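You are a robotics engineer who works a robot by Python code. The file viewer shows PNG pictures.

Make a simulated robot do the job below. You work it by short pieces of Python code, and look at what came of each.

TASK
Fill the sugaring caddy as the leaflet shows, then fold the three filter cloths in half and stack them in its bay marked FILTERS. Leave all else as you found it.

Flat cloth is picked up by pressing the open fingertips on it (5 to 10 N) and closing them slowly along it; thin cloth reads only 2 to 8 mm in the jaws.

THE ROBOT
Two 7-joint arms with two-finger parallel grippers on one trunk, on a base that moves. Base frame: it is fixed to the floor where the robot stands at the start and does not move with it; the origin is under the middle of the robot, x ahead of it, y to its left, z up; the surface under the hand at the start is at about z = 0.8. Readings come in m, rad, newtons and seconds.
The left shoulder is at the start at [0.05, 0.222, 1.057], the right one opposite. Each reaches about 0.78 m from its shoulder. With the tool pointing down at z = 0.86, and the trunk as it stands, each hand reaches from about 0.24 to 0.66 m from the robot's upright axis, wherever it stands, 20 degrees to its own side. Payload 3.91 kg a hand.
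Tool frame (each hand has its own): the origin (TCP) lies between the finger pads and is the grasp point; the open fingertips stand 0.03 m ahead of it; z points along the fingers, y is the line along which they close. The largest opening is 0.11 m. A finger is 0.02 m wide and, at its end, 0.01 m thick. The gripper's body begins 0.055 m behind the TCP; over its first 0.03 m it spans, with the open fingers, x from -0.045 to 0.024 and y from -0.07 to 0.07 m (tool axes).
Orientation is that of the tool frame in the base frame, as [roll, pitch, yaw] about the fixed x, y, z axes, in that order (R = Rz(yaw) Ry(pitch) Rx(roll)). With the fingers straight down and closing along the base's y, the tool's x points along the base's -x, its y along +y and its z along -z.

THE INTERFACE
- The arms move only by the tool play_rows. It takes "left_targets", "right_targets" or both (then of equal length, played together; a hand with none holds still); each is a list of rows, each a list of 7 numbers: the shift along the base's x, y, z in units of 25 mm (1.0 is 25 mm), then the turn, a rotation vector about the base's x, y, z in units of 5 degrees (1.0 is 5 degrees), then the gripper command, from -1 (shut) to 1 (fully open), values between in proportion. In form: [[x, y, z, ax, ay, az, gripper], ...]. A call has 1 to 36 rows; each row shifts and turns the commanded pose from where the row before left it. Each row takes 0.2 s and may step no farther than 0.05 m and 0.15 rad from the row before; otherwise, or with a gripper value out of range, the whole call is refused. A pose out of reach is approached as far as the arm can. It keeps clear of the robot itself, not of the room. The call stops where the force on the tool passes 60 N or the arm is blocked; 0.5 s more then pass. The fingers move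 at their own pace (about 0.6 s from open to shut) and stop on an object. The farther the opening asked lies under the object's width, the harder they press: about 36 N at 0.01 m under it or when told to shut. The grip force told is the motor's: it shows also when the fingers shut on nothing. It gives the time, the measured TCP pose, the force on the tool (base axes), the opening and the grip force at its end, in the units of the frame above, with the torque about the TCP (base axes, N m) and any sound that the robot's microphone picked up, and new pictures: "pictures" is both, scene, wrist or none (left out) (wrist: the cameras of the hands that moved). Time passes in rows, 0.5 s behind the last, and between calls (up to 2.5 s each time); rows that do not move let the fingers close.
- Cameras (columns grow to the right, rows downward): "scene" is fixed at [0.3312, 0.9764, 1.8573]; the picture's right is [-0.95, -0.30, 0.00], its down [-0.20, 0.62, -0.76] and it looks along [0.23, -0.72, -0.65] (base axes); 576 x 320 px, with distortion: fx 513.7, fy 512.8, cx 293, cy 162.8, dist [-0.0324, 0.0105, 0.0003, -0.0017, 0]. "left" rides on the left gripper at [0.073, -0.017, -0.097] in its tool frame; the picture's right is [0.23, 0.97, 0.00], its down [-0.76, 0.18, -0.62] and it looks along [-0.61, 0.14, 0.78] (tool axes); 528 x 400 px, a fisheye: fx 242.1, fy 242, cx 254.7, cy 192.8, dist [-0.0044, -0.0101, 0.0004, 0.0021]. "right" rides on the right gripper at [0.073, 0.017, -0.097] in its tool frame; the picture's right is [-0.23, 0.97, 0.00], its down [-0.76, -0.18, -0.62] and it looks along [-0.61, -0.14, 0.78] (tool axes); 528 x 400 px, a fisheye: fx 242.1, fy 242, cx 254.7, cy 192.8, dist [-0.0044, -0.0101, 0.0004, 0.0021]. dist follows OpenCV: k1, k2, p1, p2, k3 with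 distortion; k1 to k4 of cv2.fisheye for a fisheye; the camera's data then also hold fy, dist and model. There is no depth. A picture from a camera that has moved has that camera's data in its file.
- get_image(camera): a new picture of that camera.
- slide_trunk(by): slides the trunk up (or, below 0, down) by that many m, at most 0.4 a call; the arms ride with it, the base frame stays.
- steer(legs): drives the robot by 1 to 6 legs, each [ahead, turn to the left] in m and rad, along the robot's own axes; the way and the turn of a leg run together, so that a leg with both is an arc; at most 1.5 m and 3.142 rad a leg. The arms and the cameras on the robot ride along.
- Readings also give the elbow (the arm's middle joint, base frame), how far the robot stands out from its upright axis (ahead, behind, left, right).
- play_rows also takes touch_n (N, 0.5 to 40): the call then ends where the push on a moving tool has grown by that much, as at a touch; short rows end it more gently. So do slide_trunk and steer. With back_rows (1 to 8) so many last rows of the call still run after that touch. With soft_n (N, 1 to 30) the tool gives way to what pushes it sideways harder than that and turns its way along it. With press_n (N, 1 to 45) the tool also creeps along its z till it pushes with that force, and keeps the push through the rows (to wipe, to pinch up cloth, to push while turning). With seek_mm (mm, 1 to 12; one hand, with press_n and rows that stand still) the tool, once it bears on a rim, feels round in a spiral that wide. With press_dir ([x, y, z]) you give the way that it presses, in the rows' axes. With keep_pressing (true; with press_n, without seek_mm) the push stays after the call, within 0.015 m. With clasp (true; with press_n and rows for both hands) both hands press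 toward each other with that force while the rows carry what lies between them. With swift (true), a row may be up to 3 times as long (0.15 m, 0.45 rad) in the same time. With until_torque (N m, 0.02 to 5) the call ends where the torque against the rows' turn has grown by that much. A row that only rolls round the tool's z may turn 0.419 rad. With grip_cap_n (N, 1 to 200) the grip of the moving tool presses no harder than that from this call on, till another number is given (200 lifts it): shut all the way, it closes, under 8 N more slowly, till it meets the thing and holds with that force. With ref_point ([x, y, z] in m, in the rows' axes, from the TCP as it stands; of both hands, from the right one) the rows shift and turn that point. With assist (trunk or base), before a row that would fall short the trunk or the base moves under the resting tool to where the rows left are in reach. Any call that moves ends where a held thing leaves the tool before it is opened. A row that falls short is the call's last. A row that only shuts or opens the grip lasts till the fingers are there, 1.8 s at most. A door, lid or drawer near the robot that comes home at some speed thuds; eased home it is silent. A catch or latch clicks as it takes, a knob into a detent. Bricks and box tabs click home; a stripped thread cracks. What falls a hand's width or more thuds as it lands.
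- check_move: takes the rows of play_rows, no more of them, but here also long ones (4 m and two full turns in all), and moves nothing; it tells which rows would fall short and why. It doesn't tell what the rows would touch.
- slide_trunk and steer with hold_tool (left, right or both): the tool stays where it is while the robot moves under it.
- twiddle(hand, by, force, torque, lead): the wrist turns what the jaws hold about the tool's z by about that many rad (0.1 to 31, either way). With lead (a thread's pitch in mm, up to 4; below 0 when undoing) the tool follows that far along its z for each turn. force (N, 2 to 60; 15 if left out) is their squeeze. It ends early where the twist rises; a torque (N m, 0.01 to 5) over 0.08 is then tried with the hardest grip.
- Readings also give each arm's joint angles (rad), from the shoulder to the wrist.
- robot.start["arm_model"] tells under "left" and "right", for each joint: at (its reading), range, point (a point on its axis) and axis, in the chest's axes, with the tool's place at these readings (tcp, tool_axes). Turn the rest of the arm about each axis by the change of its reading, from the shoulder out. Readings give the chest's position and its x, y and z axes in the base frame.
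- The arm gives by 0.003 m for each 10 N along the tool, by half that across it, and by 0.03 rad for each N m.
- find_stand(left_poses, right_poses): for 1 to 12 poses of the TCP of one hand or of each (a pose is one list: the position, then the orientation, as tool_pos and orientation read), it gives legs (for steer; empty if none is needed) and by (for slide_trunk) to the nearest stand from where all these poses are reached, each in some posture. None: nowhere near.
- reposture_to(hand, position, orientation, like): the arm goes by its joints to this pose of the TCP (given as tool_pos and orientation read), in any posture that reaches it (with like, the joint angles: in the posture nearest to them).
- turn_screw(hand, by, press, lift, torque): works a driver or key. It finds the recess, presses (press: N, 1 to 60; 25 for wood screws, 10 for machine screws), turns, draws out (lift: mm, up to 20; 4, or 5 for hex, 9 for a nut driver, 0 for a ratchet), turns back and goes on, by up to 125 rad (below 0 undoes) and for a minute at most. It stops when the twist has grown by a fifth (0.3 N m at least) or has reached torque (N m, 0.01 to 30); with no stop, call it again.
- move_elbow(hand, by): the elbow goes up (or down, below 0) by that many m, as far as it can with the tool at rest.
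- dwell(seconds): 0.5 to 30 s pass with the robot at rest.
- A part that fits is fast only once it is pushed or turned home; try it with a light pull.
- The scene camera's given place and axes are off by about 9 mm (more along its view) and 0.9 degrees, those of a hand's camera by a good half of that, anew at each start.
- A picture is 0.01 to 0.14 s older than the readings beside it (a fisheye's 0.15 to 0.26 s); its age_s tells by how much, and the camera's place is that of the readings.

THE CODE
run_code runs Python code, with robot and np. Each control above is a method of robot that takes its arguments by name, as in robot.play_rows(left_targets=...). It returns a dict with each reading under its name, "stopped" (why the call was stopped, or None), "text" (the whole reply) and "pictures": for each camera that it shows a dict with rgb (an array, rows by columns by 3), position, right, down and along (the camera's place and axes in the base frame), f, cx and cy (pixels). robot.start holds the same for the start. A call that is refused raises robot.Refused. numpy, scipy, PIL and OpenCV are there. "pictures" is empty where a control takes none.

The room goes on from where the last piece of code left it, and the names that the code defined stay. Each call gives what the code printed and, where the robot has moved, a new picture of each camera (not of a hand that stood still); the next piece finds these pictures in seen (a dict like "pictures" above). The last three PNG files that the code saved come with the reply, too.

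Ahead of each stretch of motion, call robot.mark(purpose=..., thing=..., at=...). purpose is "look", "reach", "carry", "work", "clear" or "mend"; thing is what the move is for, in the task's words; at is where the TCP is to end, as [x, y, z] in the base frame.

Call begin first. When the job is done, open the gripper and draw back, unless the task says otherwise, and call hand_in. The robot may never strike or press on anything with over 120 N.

Request:
begin()

```text
The code runs in /workdir/runs/start0.
time_s: 0.0
left_tool_pos: [0.3416, 0.0067, 1.0928]
left_orientation: [-3.14, 0.002, -3.14]
left_wrist_force: [0.0, 0.0, 0.0]
left_moment: [0.0, 0.0, 0.0]
left_grip_width: 0.1101
left_grip_force: 0.1
left_joint angles: [2.203, 0.279, -1.538, 1.648, -0.944, 1.716, -1.712]
left_elbow: [0.285, 0.285, 1.229]
right_tool_pos: [0.3617, -0.2974, 1.0087]
right_orientation: [-3.142, 0.0, -3.141]
right_wrist_force: [0.0, 0.0, 0.0]
right_moment: [0.0, 0.0, 0.0]
right_grip_width: 0.1101
right_grip_force: 0.1
right_joint angles: [-0.297, 2.215, 0.489, 1.997, -0.963, 1.424, -2.505]
right_elbow: [0.121, -0.455, 1.229]
trunk travel left (down, up): [-0.299, 0.184]
robot x, y, heading: [-0.001, 0.0006, -0.006]
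stands out: [0.41, 0.29, 0.34, 0.53]
chest position: [-0.0, -0.0, 1.0565]
chest axes: [[1.0, 0.0, 0.0], [0.0, 1.0, 0.0], [0.0, 0.0, 1.0]]
at 0 s; pictures: scene, right, left
```

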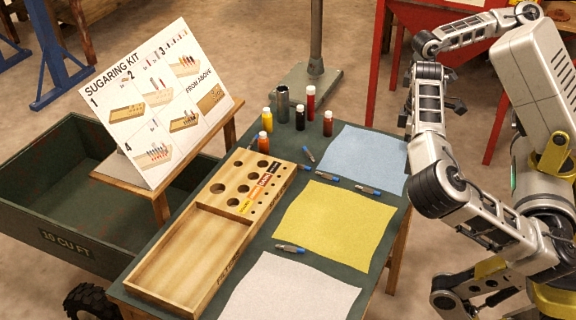

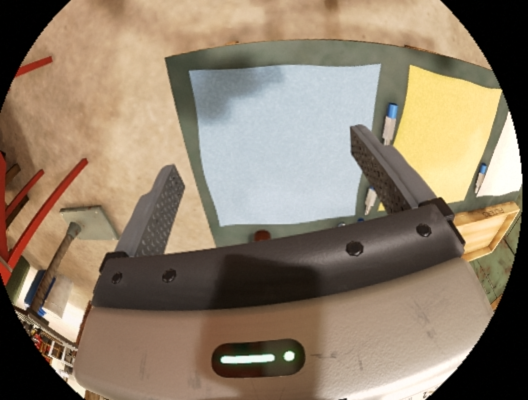

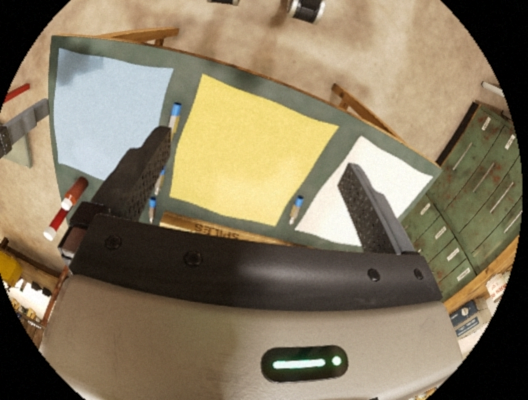

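```python
from PIL import Image
import cv2, os
print(robot.start.keys())
P=robot.start['pictures']
for k,v in P.items():
    print(k,{a:b for a,b in v.items() if a!='rgb'})
def save(name,rgb,box=None,s=3):
    im=Image.fromarray(np.asarray(rgb).astype(np.uint8))
    if box: im=im.crop(box)
    im=im.resize((int(im.width*s),int(im.height*s)),Image.LANCZOS)
    im.save(name)
sc=P['scene']['rgb']
save('a.png',sc,None,3)
save('b.png',sc,(70,10,250,200),7)
save('c.png',sc,(190,70,410,270),6)
print(os.getcwd())
print(robot.start['arm_model'])
```

```text
dict_keys(['stopped', 'text', 'time_s', 'left_tool_pos', 'left_orientation', 'left_wrist_force', 'left_moment', 'left_grip_width', 'left_grip_force', 'left_joint angles', 'left_elbow', 'right_tool_pos', 'right_orientation', 'right_wrist_force', 'right_moment', 'right_grip_width', 'right_grip_force', 'right_joint angles', 'right_elbow', 'trunk travel left (down, up)', 'robot x, y, heading', 'stands out', 'chest position', 'chest axes', 'pictures', 'arm_model'])
scene {'position': array([0.3312, 0.9764, 1.8573]), 'right': array([-0.9534, -0.3019,  0.    ]), 'down': array([-0.1963,  0.62  , -0.7596]), 'along': array([ 0.2293, -0.7242, -0.6503]), 'f': 513.7, 'cx': 293.0, 'cy': 162.8, 'fy': 512.8, 'dist': array([-0.0324,  0.0105,  0.0003, -0.0017,  0.    ]), 'model': 'radial', 'age_s': 0.04}
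right {'position': array([ 0.2888, -0.281 ,  1.1062]), 'right': array([ 2.276e-01,  9.737e-01, -9.000e-04]), 'down': array([ 0.7626, -0.1777,  0.622 ]), 'along': array([ 0.6055, -0.1423, -0.783 ]), 'f': 242.1, 'cx': 254.7, 'cy': 192.8, 'fy': 242.0, 'dist': array([-0.0044, -0.0101,  0.0004,  0.0021]), 'model': 'fisheye', 'age_s': 0.22}
left {'position': array([ 0.2678, -0.0109,  1.1908]), 'right': array([-0.2287,  0.9734, -0.0023]), 'down': array([0.7616, 0.1805, 0.6224]), 'along': array([ 0.6063,  0.1406, -0.7827]), 'f': 242.1, 'cx': 254.7, 'cy': 192.8, 'fy': 242.0, 'dist': array([-0.0044, -0.0101,  0.0004,  0.0021]), 'model': 'fisheye', 'age_s': 0.206}
/workdir/runs/start0
{'left': {'at': [2.20313, 0.27873, -1.53764, 1.64794, -0.94387, 1.71496, -1.71287], 'range': [[-1.15192, 2.96706], [-0.40143, 2.56563], [-2.56563, 2.56563], [0.03491, 2.51327], [-2.86234, 2.86234], [-2.00713, 2.00713], [-3.00197, 3.00197]], 'point': [[0.05, 0.1578, 0.0], [0.05, 0.2222, 0.0], [0.1192, 0.2468, 0.0507], [0.2848, 0.2849, 0.1729], [0.3137, 0.1986, 0.1979], [0.3414, 0.0069, 0.2262], [0.3415, 0.0068, 0.1712]], 'axis': [[0.0, -1.0, 0.0], [-0.5911, 0.0, 0.8066], [-0.7755, -0.2751, -0.5683], [0.5981, -0.0319, -0.8008], [-0.1417, 0.9792, -0.1449], [0.9897, 0.1434, 0.0008], [-0.001, 0.0011, 1.0]], 'slides': [False, False, False, False, False, False, False], 'tcp': [0.3416, 0.0067, 0.0362], 'tool_axes': [[-1.0, -0.0017, -0.001], [-0.0017, 1.0, -0.0011], [0.001, -0.0011, -1.0]]}, 'right': {'at': [-0.29706, 2.21482, 0.48904, 1.99753, -0.9629, 1.42419, -2.50507], 'range': [[-1.15192, 2.96706], [-0.40143, 2.56563], [-2.56563, 2.56563], [0.03491, 2.51327], [-2.86234, 2.86234], [-2.00713, 2.00713], [-3.00197, 3.00197]], 'point': [[0.05, -0.1578, 0.0], [0.05, -0.2222, 0.0], [0.0657, -0.2936, 0.0513], [0.1214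, -0.4546, 0.1729], [0.2058, -0.4126, 0.1707], [0.3617, -0.2975, 0.1422], [0.3617, -0.2975, 0.0872]], 'axis': [[0.0, -1.0, 0.0], [-0.9562, 0.0, 0.2927], [0.1757, -0.7997, 0.5742], [-0.2427, 0.53, 0.8125], [0.7958, 0.5877, -0.1457], [-0.594, 0.8045, 0.0008], [-0.0002, 0.0008, -1.0]], 'slides': [False, False, False, False, False, False, False], 'tcp': [0.3616, -0.2974, -0.0478], 'tool_axes': [[-1.0, 0.0006, 0.0002], [0.0006, 1.0, 0.0008], [-0.0002, 0.0008, -1.0]]}}
at 0 s; pictures: a.png, b.png, c.png
```

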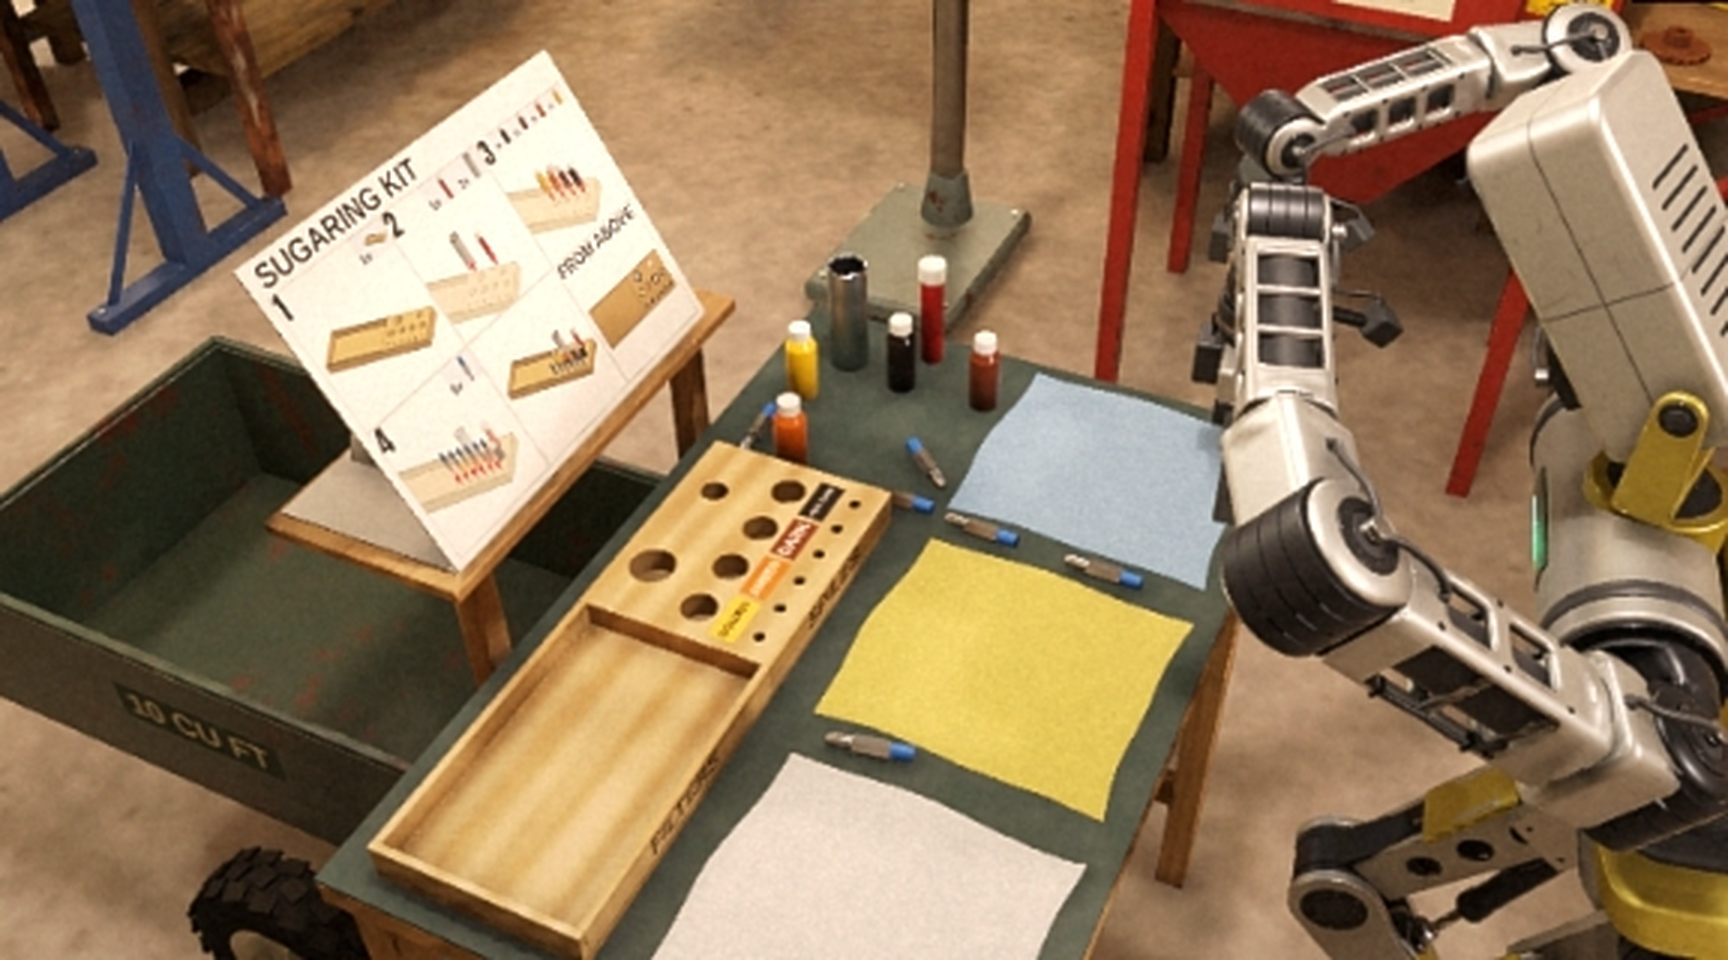

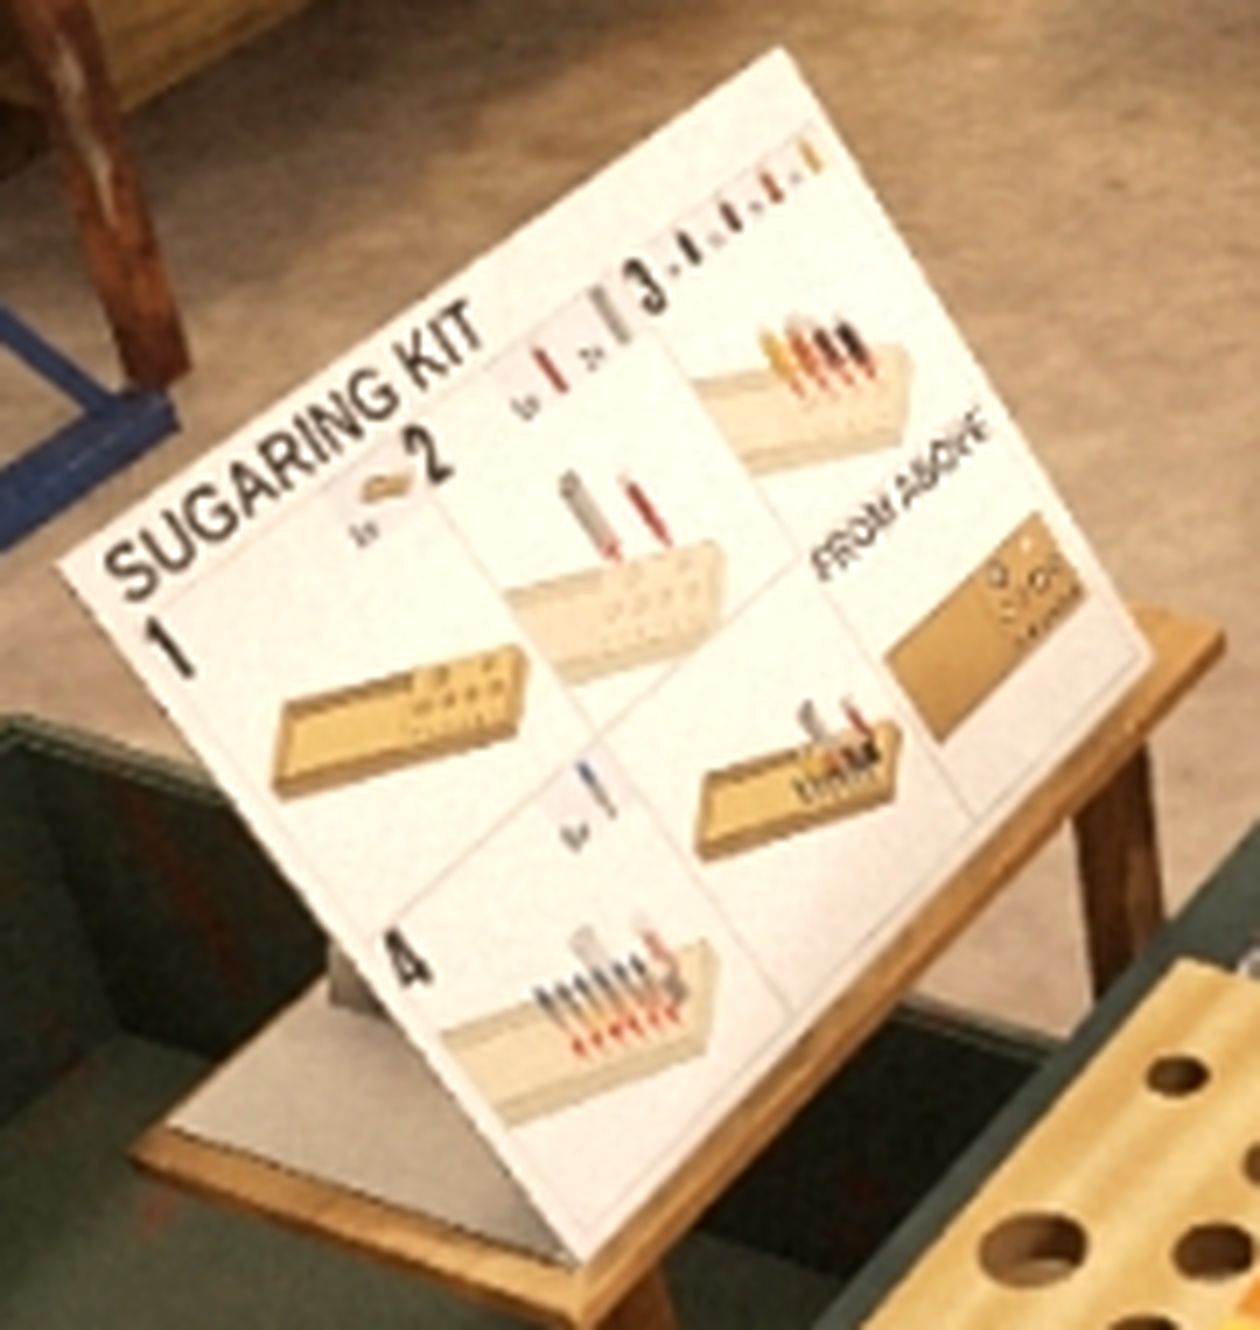

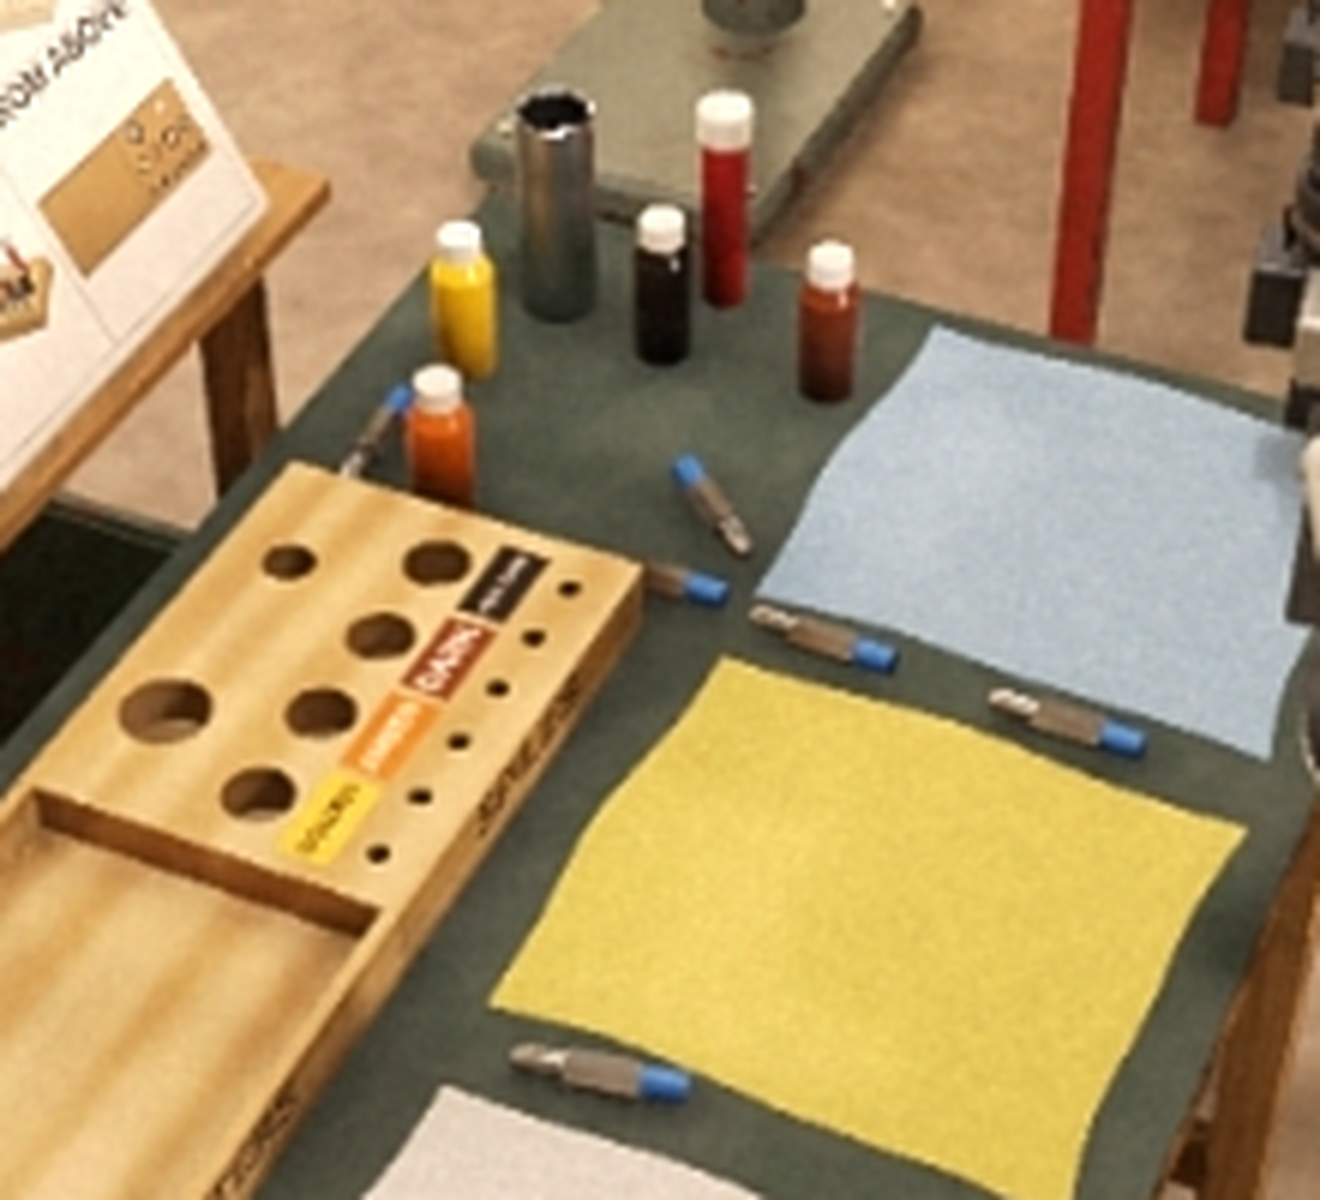

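```python
from scipy.spatial.transform import Rotation as Rot
def avg(cam,n=8):
    fr=[];
    for i in range(n):
        r=robot.get_image(camera=cam)
        p=r['pictures'][cam] if 'pictures' in r else r
        fr.append(p['rgb'].astype(np.float32))
    q=dict(p); q['rgb']=np.mean(fr,0); return q
def camR(c): return np.array([c['right'],c['down'],c['along']],float)
def K(c): return np.array([[c['f'],0,c['cx']],[0,c['fy'],c['cy']],[0,0,1.]])
def proj(c,X):
    X=np.asarray(X,float); sh=X.shape[:-1]
    Y=(X.reshape(-1,3)-c['position'])@camR(c).T
    d=c['dist']
    if c['model']=='fisheye':
        r=np.hypot(Y[:,0],Y[:,1]); th=np.arctan2(r,Y[:,2])
        td=th*(1+d[0]*th**2+d[1]*th**4+d[2]*th**6+d[3]*th**8)
        x=Y[:,0]/np.maximum(r,1e-9)*td; y=Y[:,1]/np.maximum(r,1e-9)*td
    else:
        a=Y[:,0]/Y[:,2]; b=Y[:,1]/Y[:,2]; r2=a*a+b*b
        k=1+d[0]*r2+d[1]*r2**2+d[4]*r2**3
        x=a*k+2*d[2]*a*b+d[3]*(r2+2*a*a); y=b*k+d[2]*(r2+2*b*b)+2*d[3]*a*b
    return np.stack([c['f']*x+c['cx'],c['fy']*y+c['cy']],-1).reshape(sh+(2,))
def ray(c,uv):
    uv=np.asarray(uv,float)
    if c['model']=='fisheye':
        x=(uv[0]-c['cx'])/c['f']; y=(uv[1]-c['cy'])/c['fy']; td=np.hypot(x,y); th=td; d=c['dist']
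        for i in range(20): th=td/(1+d[0]*th**2+d[1]*th**4+d[2]*th**6+d[3]*th**8)
        v=np.array([x/td*np.sin(th),y/td*np.sin(th),np.cos(th)])
    else:
        p=cv2.undistortPoints(uv.reshape(1,1,2),K(c),np.array(c['dist'])).ravel(); v=np.array([p[0],p[1],1])
    w=camR(c).T@v; return w/np.linalg.norm(w)
def hit(c,uv,z):
    r=ray(c,uv); return c['position']+r*(z-c['position'][2])/r[2]
def tri(obs):
    A=np.zeros((3,3));b=np.zeros(3)
    for c,uv in obs:
        r=ray(c,uv); M=np.eye(3)-np.outer(r,r); A+=M; b+=M@c['position']
    X=np.linalg.solve(A,b)
    return X,[np.round(proj(c,X)-uv,1) for c,uv in obs]
def ortho(c,z,x0,x1,y0,y1,res=0.001,name=None,grid=0.05):
    # picture: up = +x, left = +y
    xs=np.arange(x1,x0,-res); ys=np.arange(y1,y0,-res)
    XX,YY=np.meshgrid(xs,ys,indexing='ij')
    uv=proj(c,np.stack([XX,YY,np.full_like(XX,z)],-1)).astype(np.float32)
    im=cv2.remap(np.asarray(c['rgb'],np.float32),uv[...,0],uv[...,1],cv2.INTER_CUBIC)
    im=np.clip(im,0,255).astype(np.uint8).copy()
    if grid:
        ov=im.copy()
        for x in np.arange(np.ceil(x0/grid)*grid,x1,grid):
            r=int(round((x1-x)/res)); cv2.line(ov,(0,r),(im.shape[1],r),(0,255,255),1); cv2.putText(im,'%.2f'%x,(2,r-2),0,0.45,(255,0,255),1); cv2.putText(ov,'%.2f'%x,(2,r-2),0,0.45,(255,0,255),1)
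        for y in np.arange(np.ceil(y0/grid)*grid,y1,grid):
            r=int(round((y1-y)/res)); cv2.line(ov,(r,0),(r,im.shape[0]),(0,255,255),1); cv2.putText(im,'%.2f'%y,(r+2,12),0,0.45,(255,0,255),1); cv2.putText(ov,'%.2f'%y,(r+2,12),0,0.45,(255,0,255),1)
        im=cv2.addWeighted(im,0.7,ov,0.3,0)
    if name: Image.fromarray(im).save(name)
    return im
S0=avg('scene',16); L0=avg('left',8); R0=avg('right',8)
src=np.float32([[70+55/7,10+565/7],[70+781/7,10+45/7],[70+1155/7,10+657/7],[70+581/7,10+1270/7]])-0.5
H=cv2.getPerspectiveTransform(np.float32([[0,0],[1500,0],[1500,1060],[0,1060]]),src)
im=cv2.warpPerspective(S0['rgb'],H,(1500,1060),flags=cv2.INTER_LANCZOS4|cv2.WARP_INVERSE_MAP)
Image.fromarray(np.clip(im,0,255).astype(np.uint8)).save('a.png')
ortho(S0,0.8,0.15,0.85,-0.55,0.55,0.0007,'b.png')
ortho(L0,0.8,0.15,0.85,-0.55,0.55,0.0007,'c.png')
```

```text
at 0 s; pictures: a.png, b.png, c.png
```

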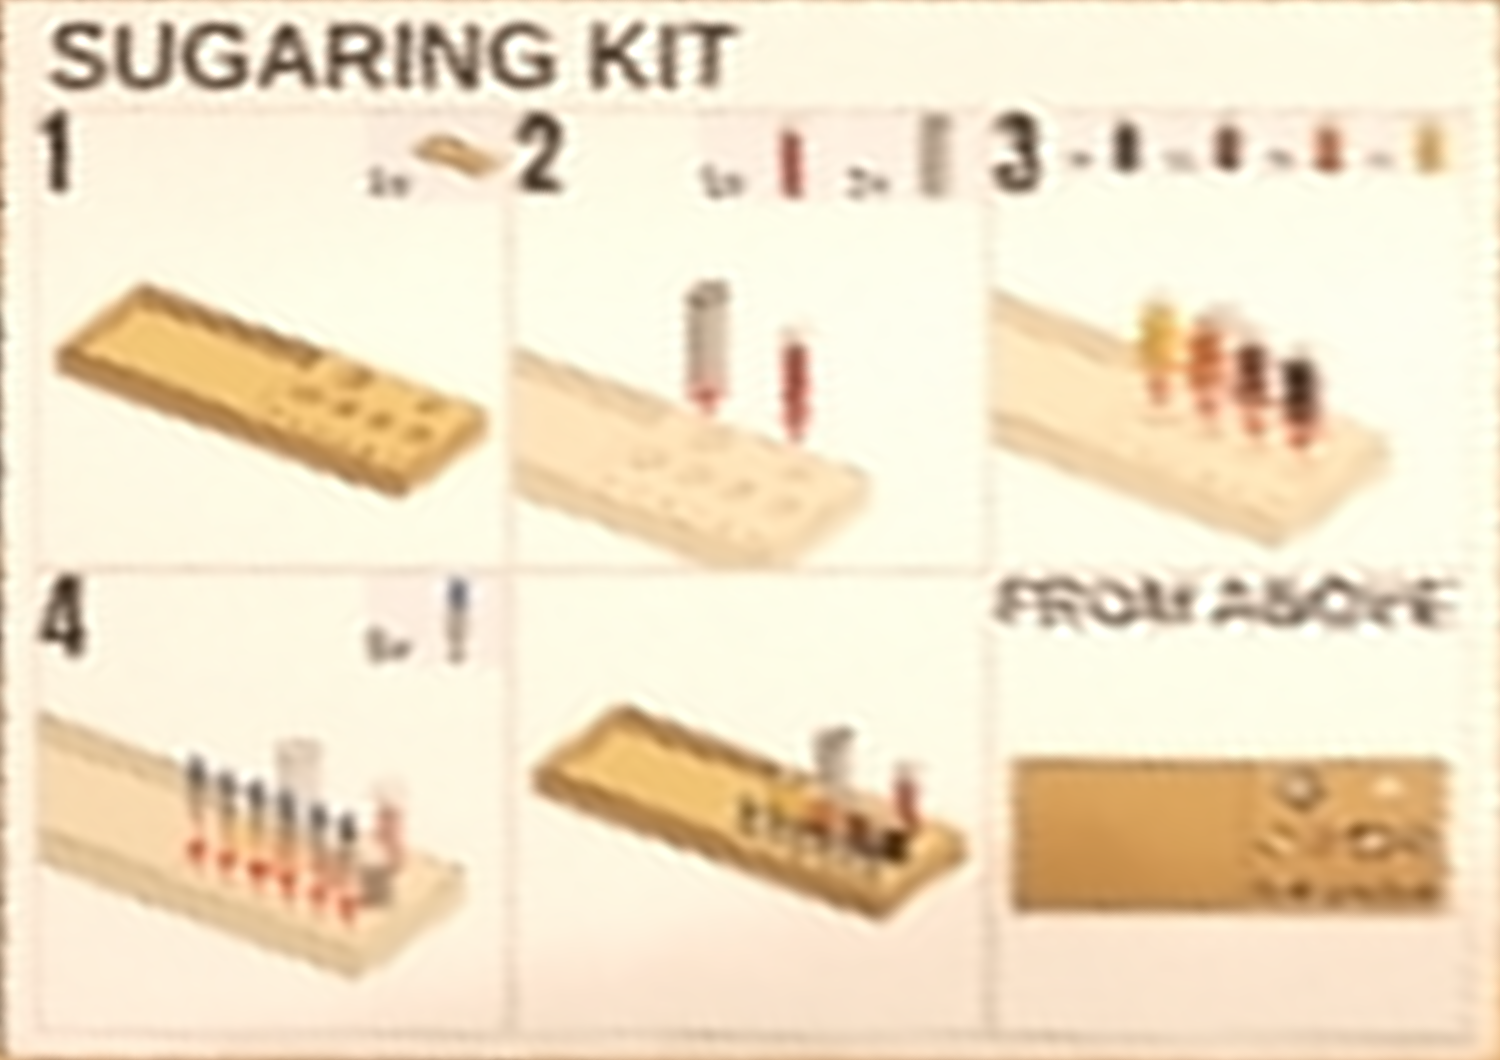

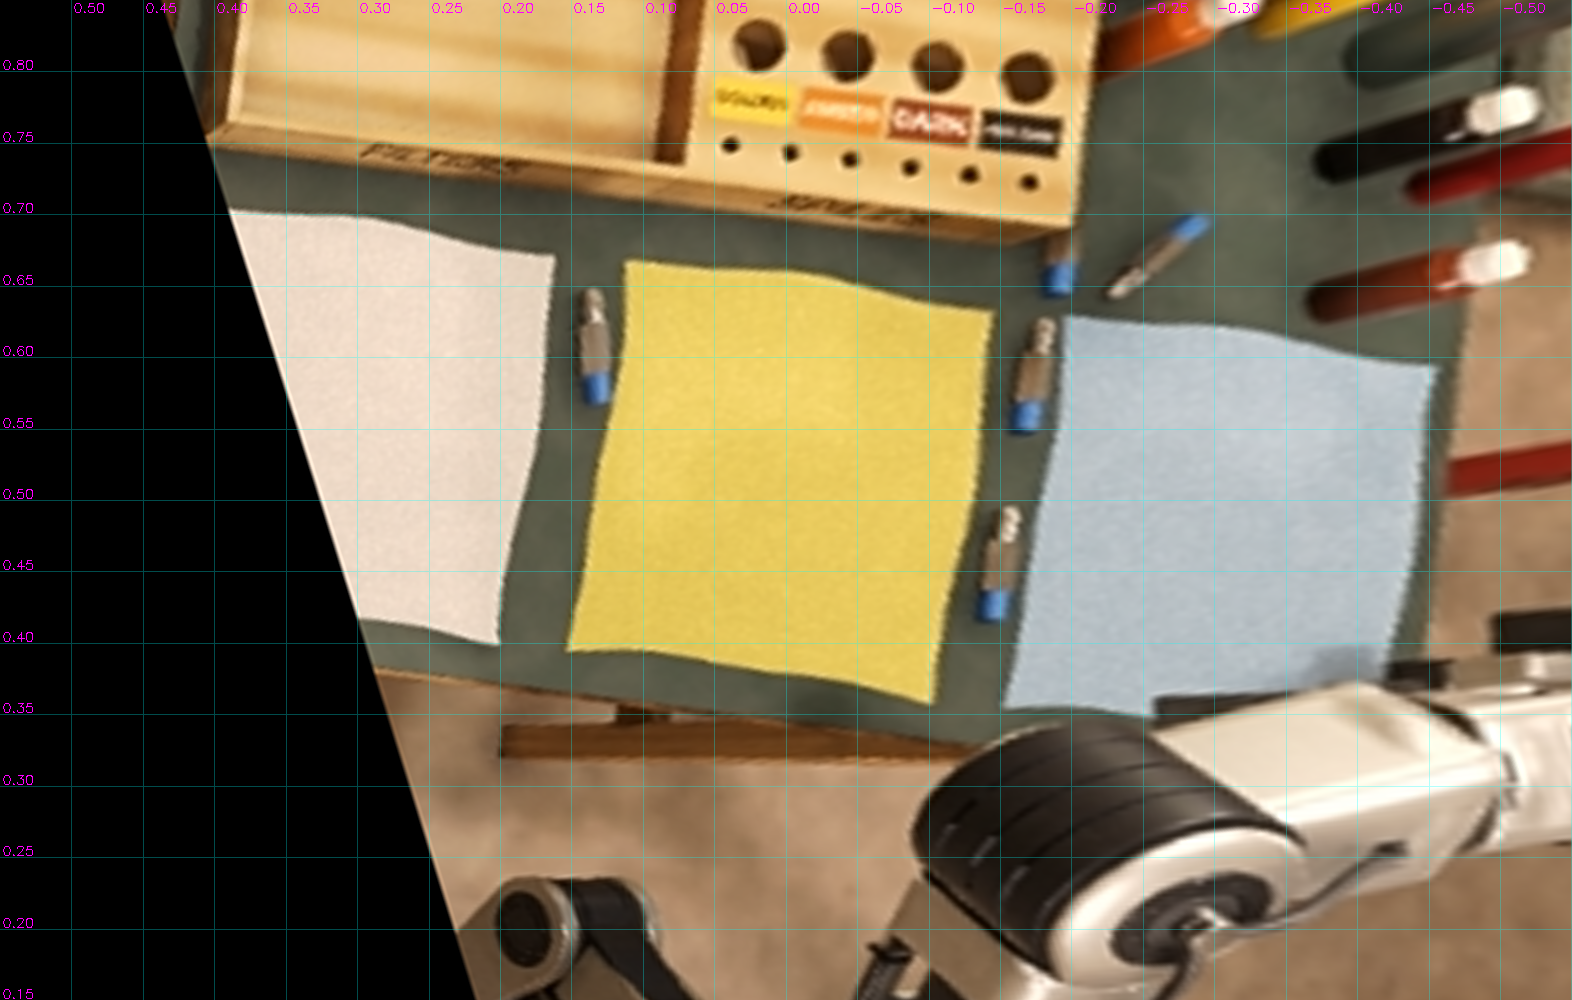

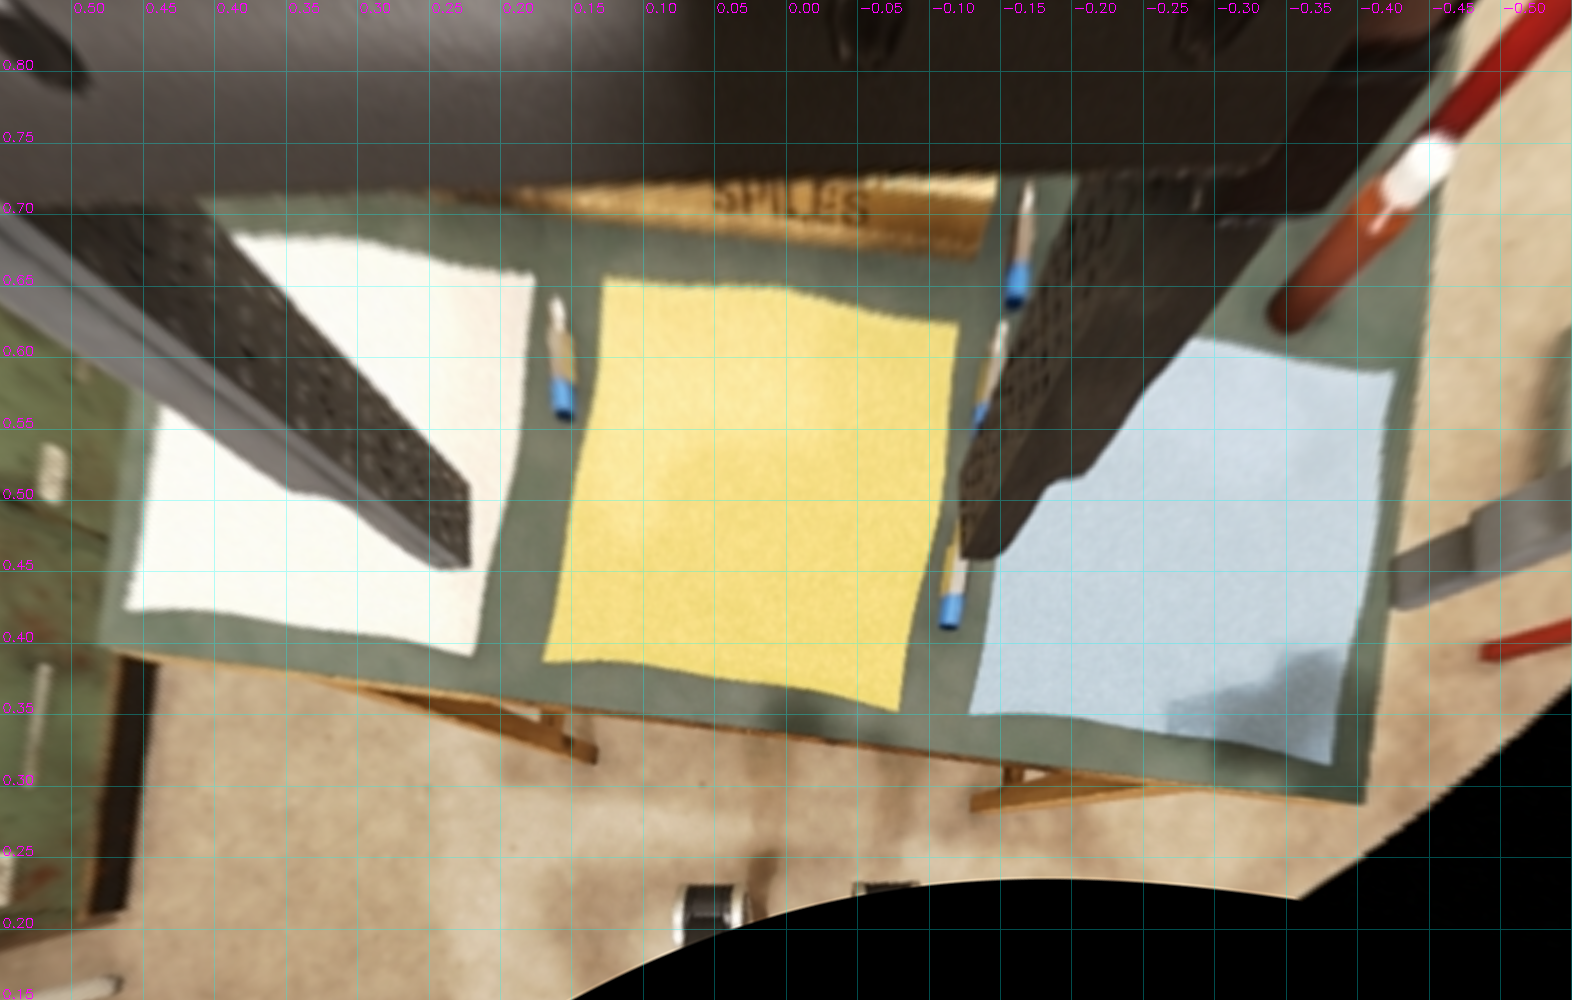

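```python
ortho(S0,0.8,0.55,1.25,-0.65,0.5,0.0007,'a.png')
ortho(R0,0.8,0.15,0.85,-0.55,0.55,0.0007,'b.png')
save('c.png',S0['rgb'],(380,100,576,320),5)
```

```text
at 0 s; pictures: a.png, b.png, c.png
```

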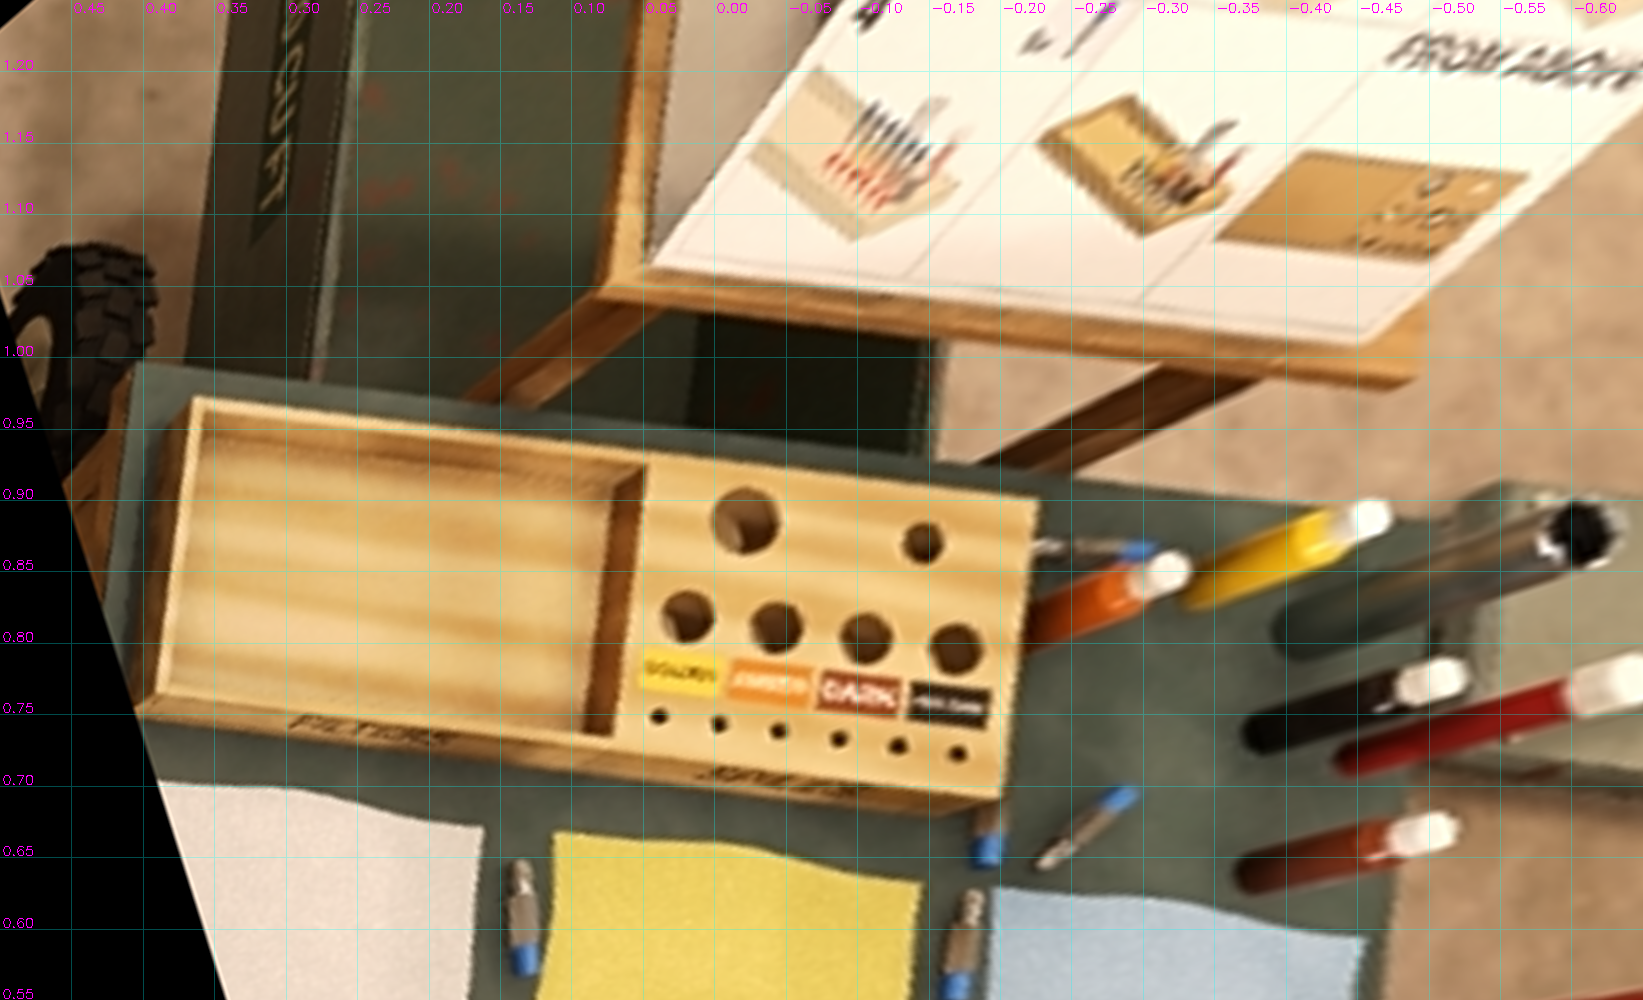

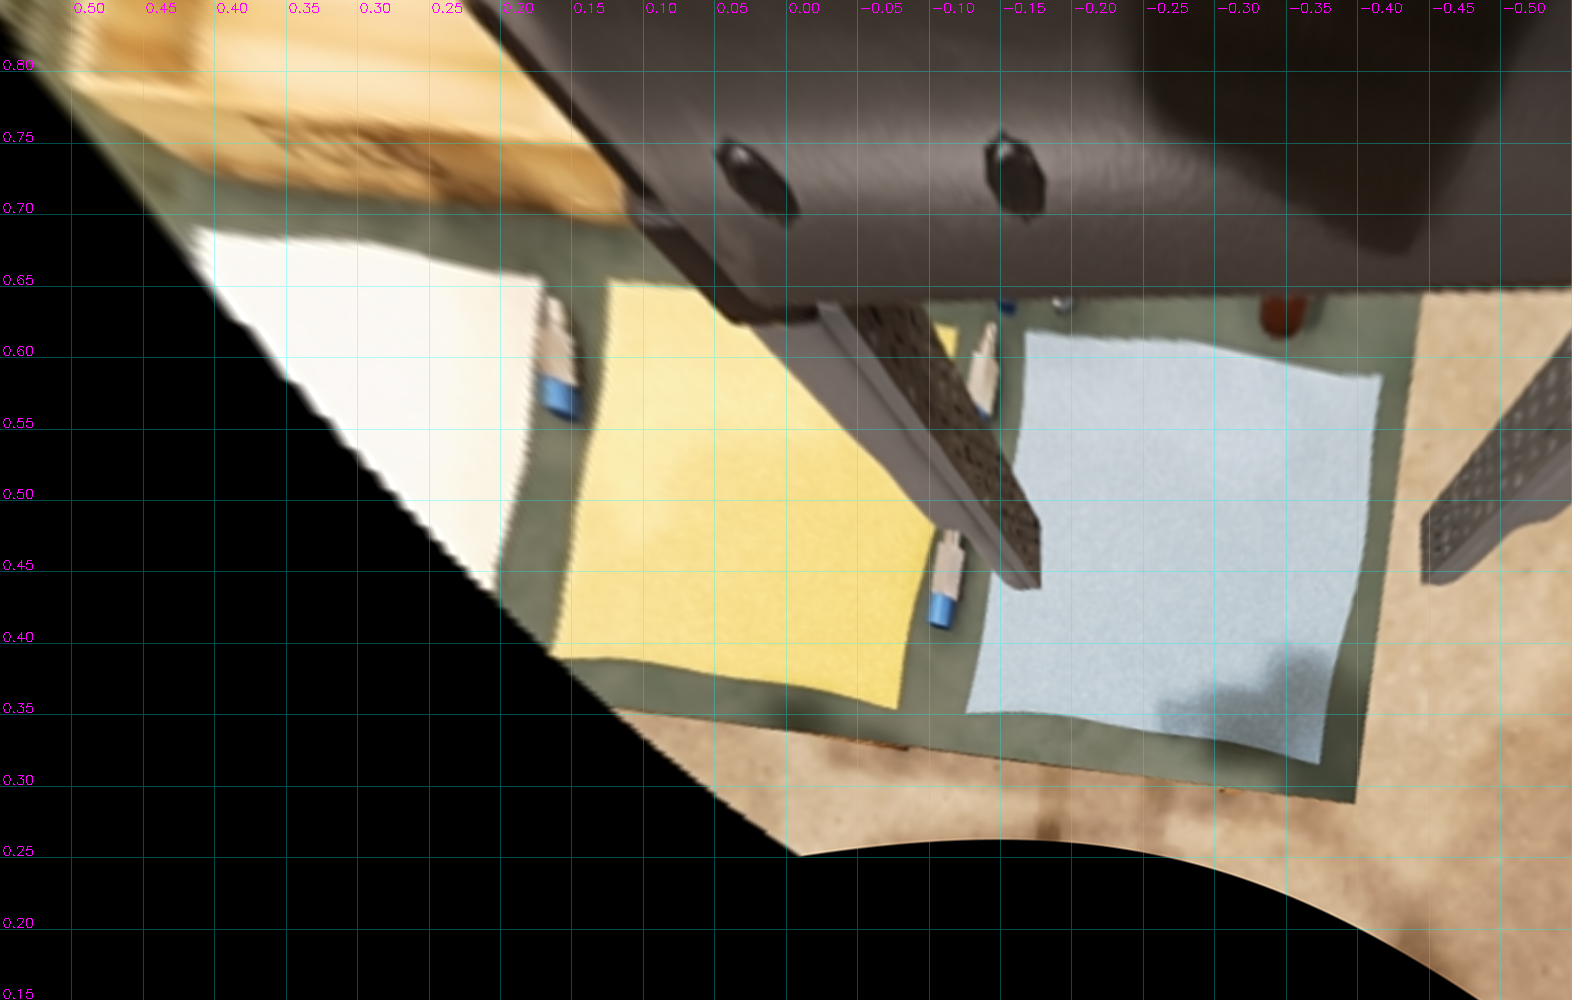

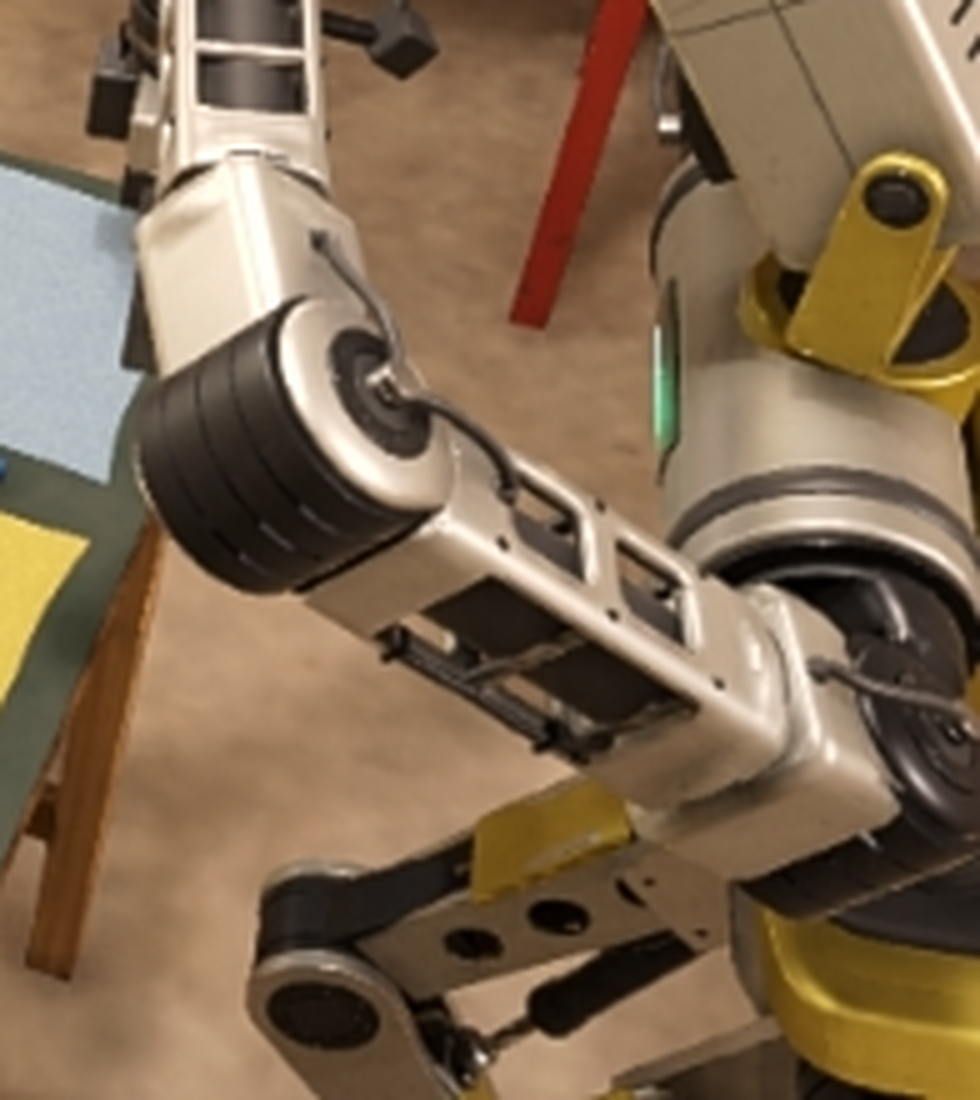

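```python
import time
ST=robot.start
def pose(h,r=None):
    r=r or ST
    return np.array(r[h+'_tool_pos'],float), Rot.from_euler('xyz',r[h+'_orientation']).as_matrix()
def zoom(c,box,s,name=None,pts=(),lines=(),tick=10):
    im=np.clip(c['rgb'],0,255).astype(np.uint8)
    im=Image.fromarray(im).crop(box); im=np.array(im.resize((im.width*s,im.height*s),Image.BICUBIC))
    f=lambda p:(int(round((p[0]-box[0]+0.5)*s)),int(round((p[1]-box[1]+0.5)*s)))
    for p in pts: cv2.circle(im,f(p),2,(0,255,0),-1)
    for l in lines: cv2.polylines(im,[np.array([f(p) for p in l],np.int32)],False,(0,255,0),1)
    if tick:
        for u in range((box[0]//tick+1)*tick,box[2],tick):
            x=f((u,0))[0]; cv2.line(im,(x,0),(x,6),(255,0,255),1); cv2.putText(im,str(u),(x-12,18),0,0.4,(255,0,255),1)
        for v in range((box[1]//tick+1)*tick,box[3],tick):
            y=f((0,v))[1]; cv2.line(im,(0,y),(6,y),(255,0,255),1); cv2.putText(im,str(v),(8,y+4),0,0.4,(255,0,255),1)
    if name: Image.fromarray(im).save(name)
    return im
for h,c,n in (('left',L0,'a.png'),('right',R0,'b.png')):
    p,R=pose(h)
    pts=[proj(c,p+R@np.array([x,y,z])) for x in(-0.01,0.01) for y in(-0.065,-0.055,0.055,0.065) for z in (0.03,0.0)]
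    print(h,np.round(pts,1).tolist())
    print('cam in tool',R.T@(c['position']-p), (camR(c)@R).round(4))
    zoom(c,(90,100,440,280),5,n,pts)
```

```text
left [[153.1, 155.0], [135.3, 182.6], [167.5, 157.5], [151.9, 185.8], [329.9, 188.7], [341.3, 219.3], [342.2, 191.3], [354.9, 221.5], [153.4, 126.8], [133.1, 151.0], [168.9, 129.1], [151.1, 154.0], [341.7, 164.9], [356.6, 193.8], [354.4, 168.2], [370.6, 196.9]]
cam in tool [ 0.07363179 -0.01763873 -0.09811949] [[ 2.272e-01  9.738e-01  3.000e-04]
 [-7.631e-01  1.783e-01 -6.212e-01]
 [-6.050e-01  1.409e-01  7.837e-01]]
right [[168.4, 190.5], [155.6, 220.8], [180.8, 187.8], [169.3, 218.6], [344.3, 156.5], [360.4, 184.8], [358.8, 154.0], [376.9, 181.6], [156.2, 167.2], [139.8, 196.0], [169.0, 163.8], [154.0, 192.8], [343.1, 127.9], [361.4, 152.7], [358.5, 125.6], [379.4, 149.7]]
cam in tool [ 0.07289027  0.01648292 -0.09749329] [[-0.2282  0.9736  0.0013]
 [-0.7625 -0.1779 -0.6221]
 [-0.6054 -0.143   0.7829]]
at 0 s; pictures: a.png, b.png
```

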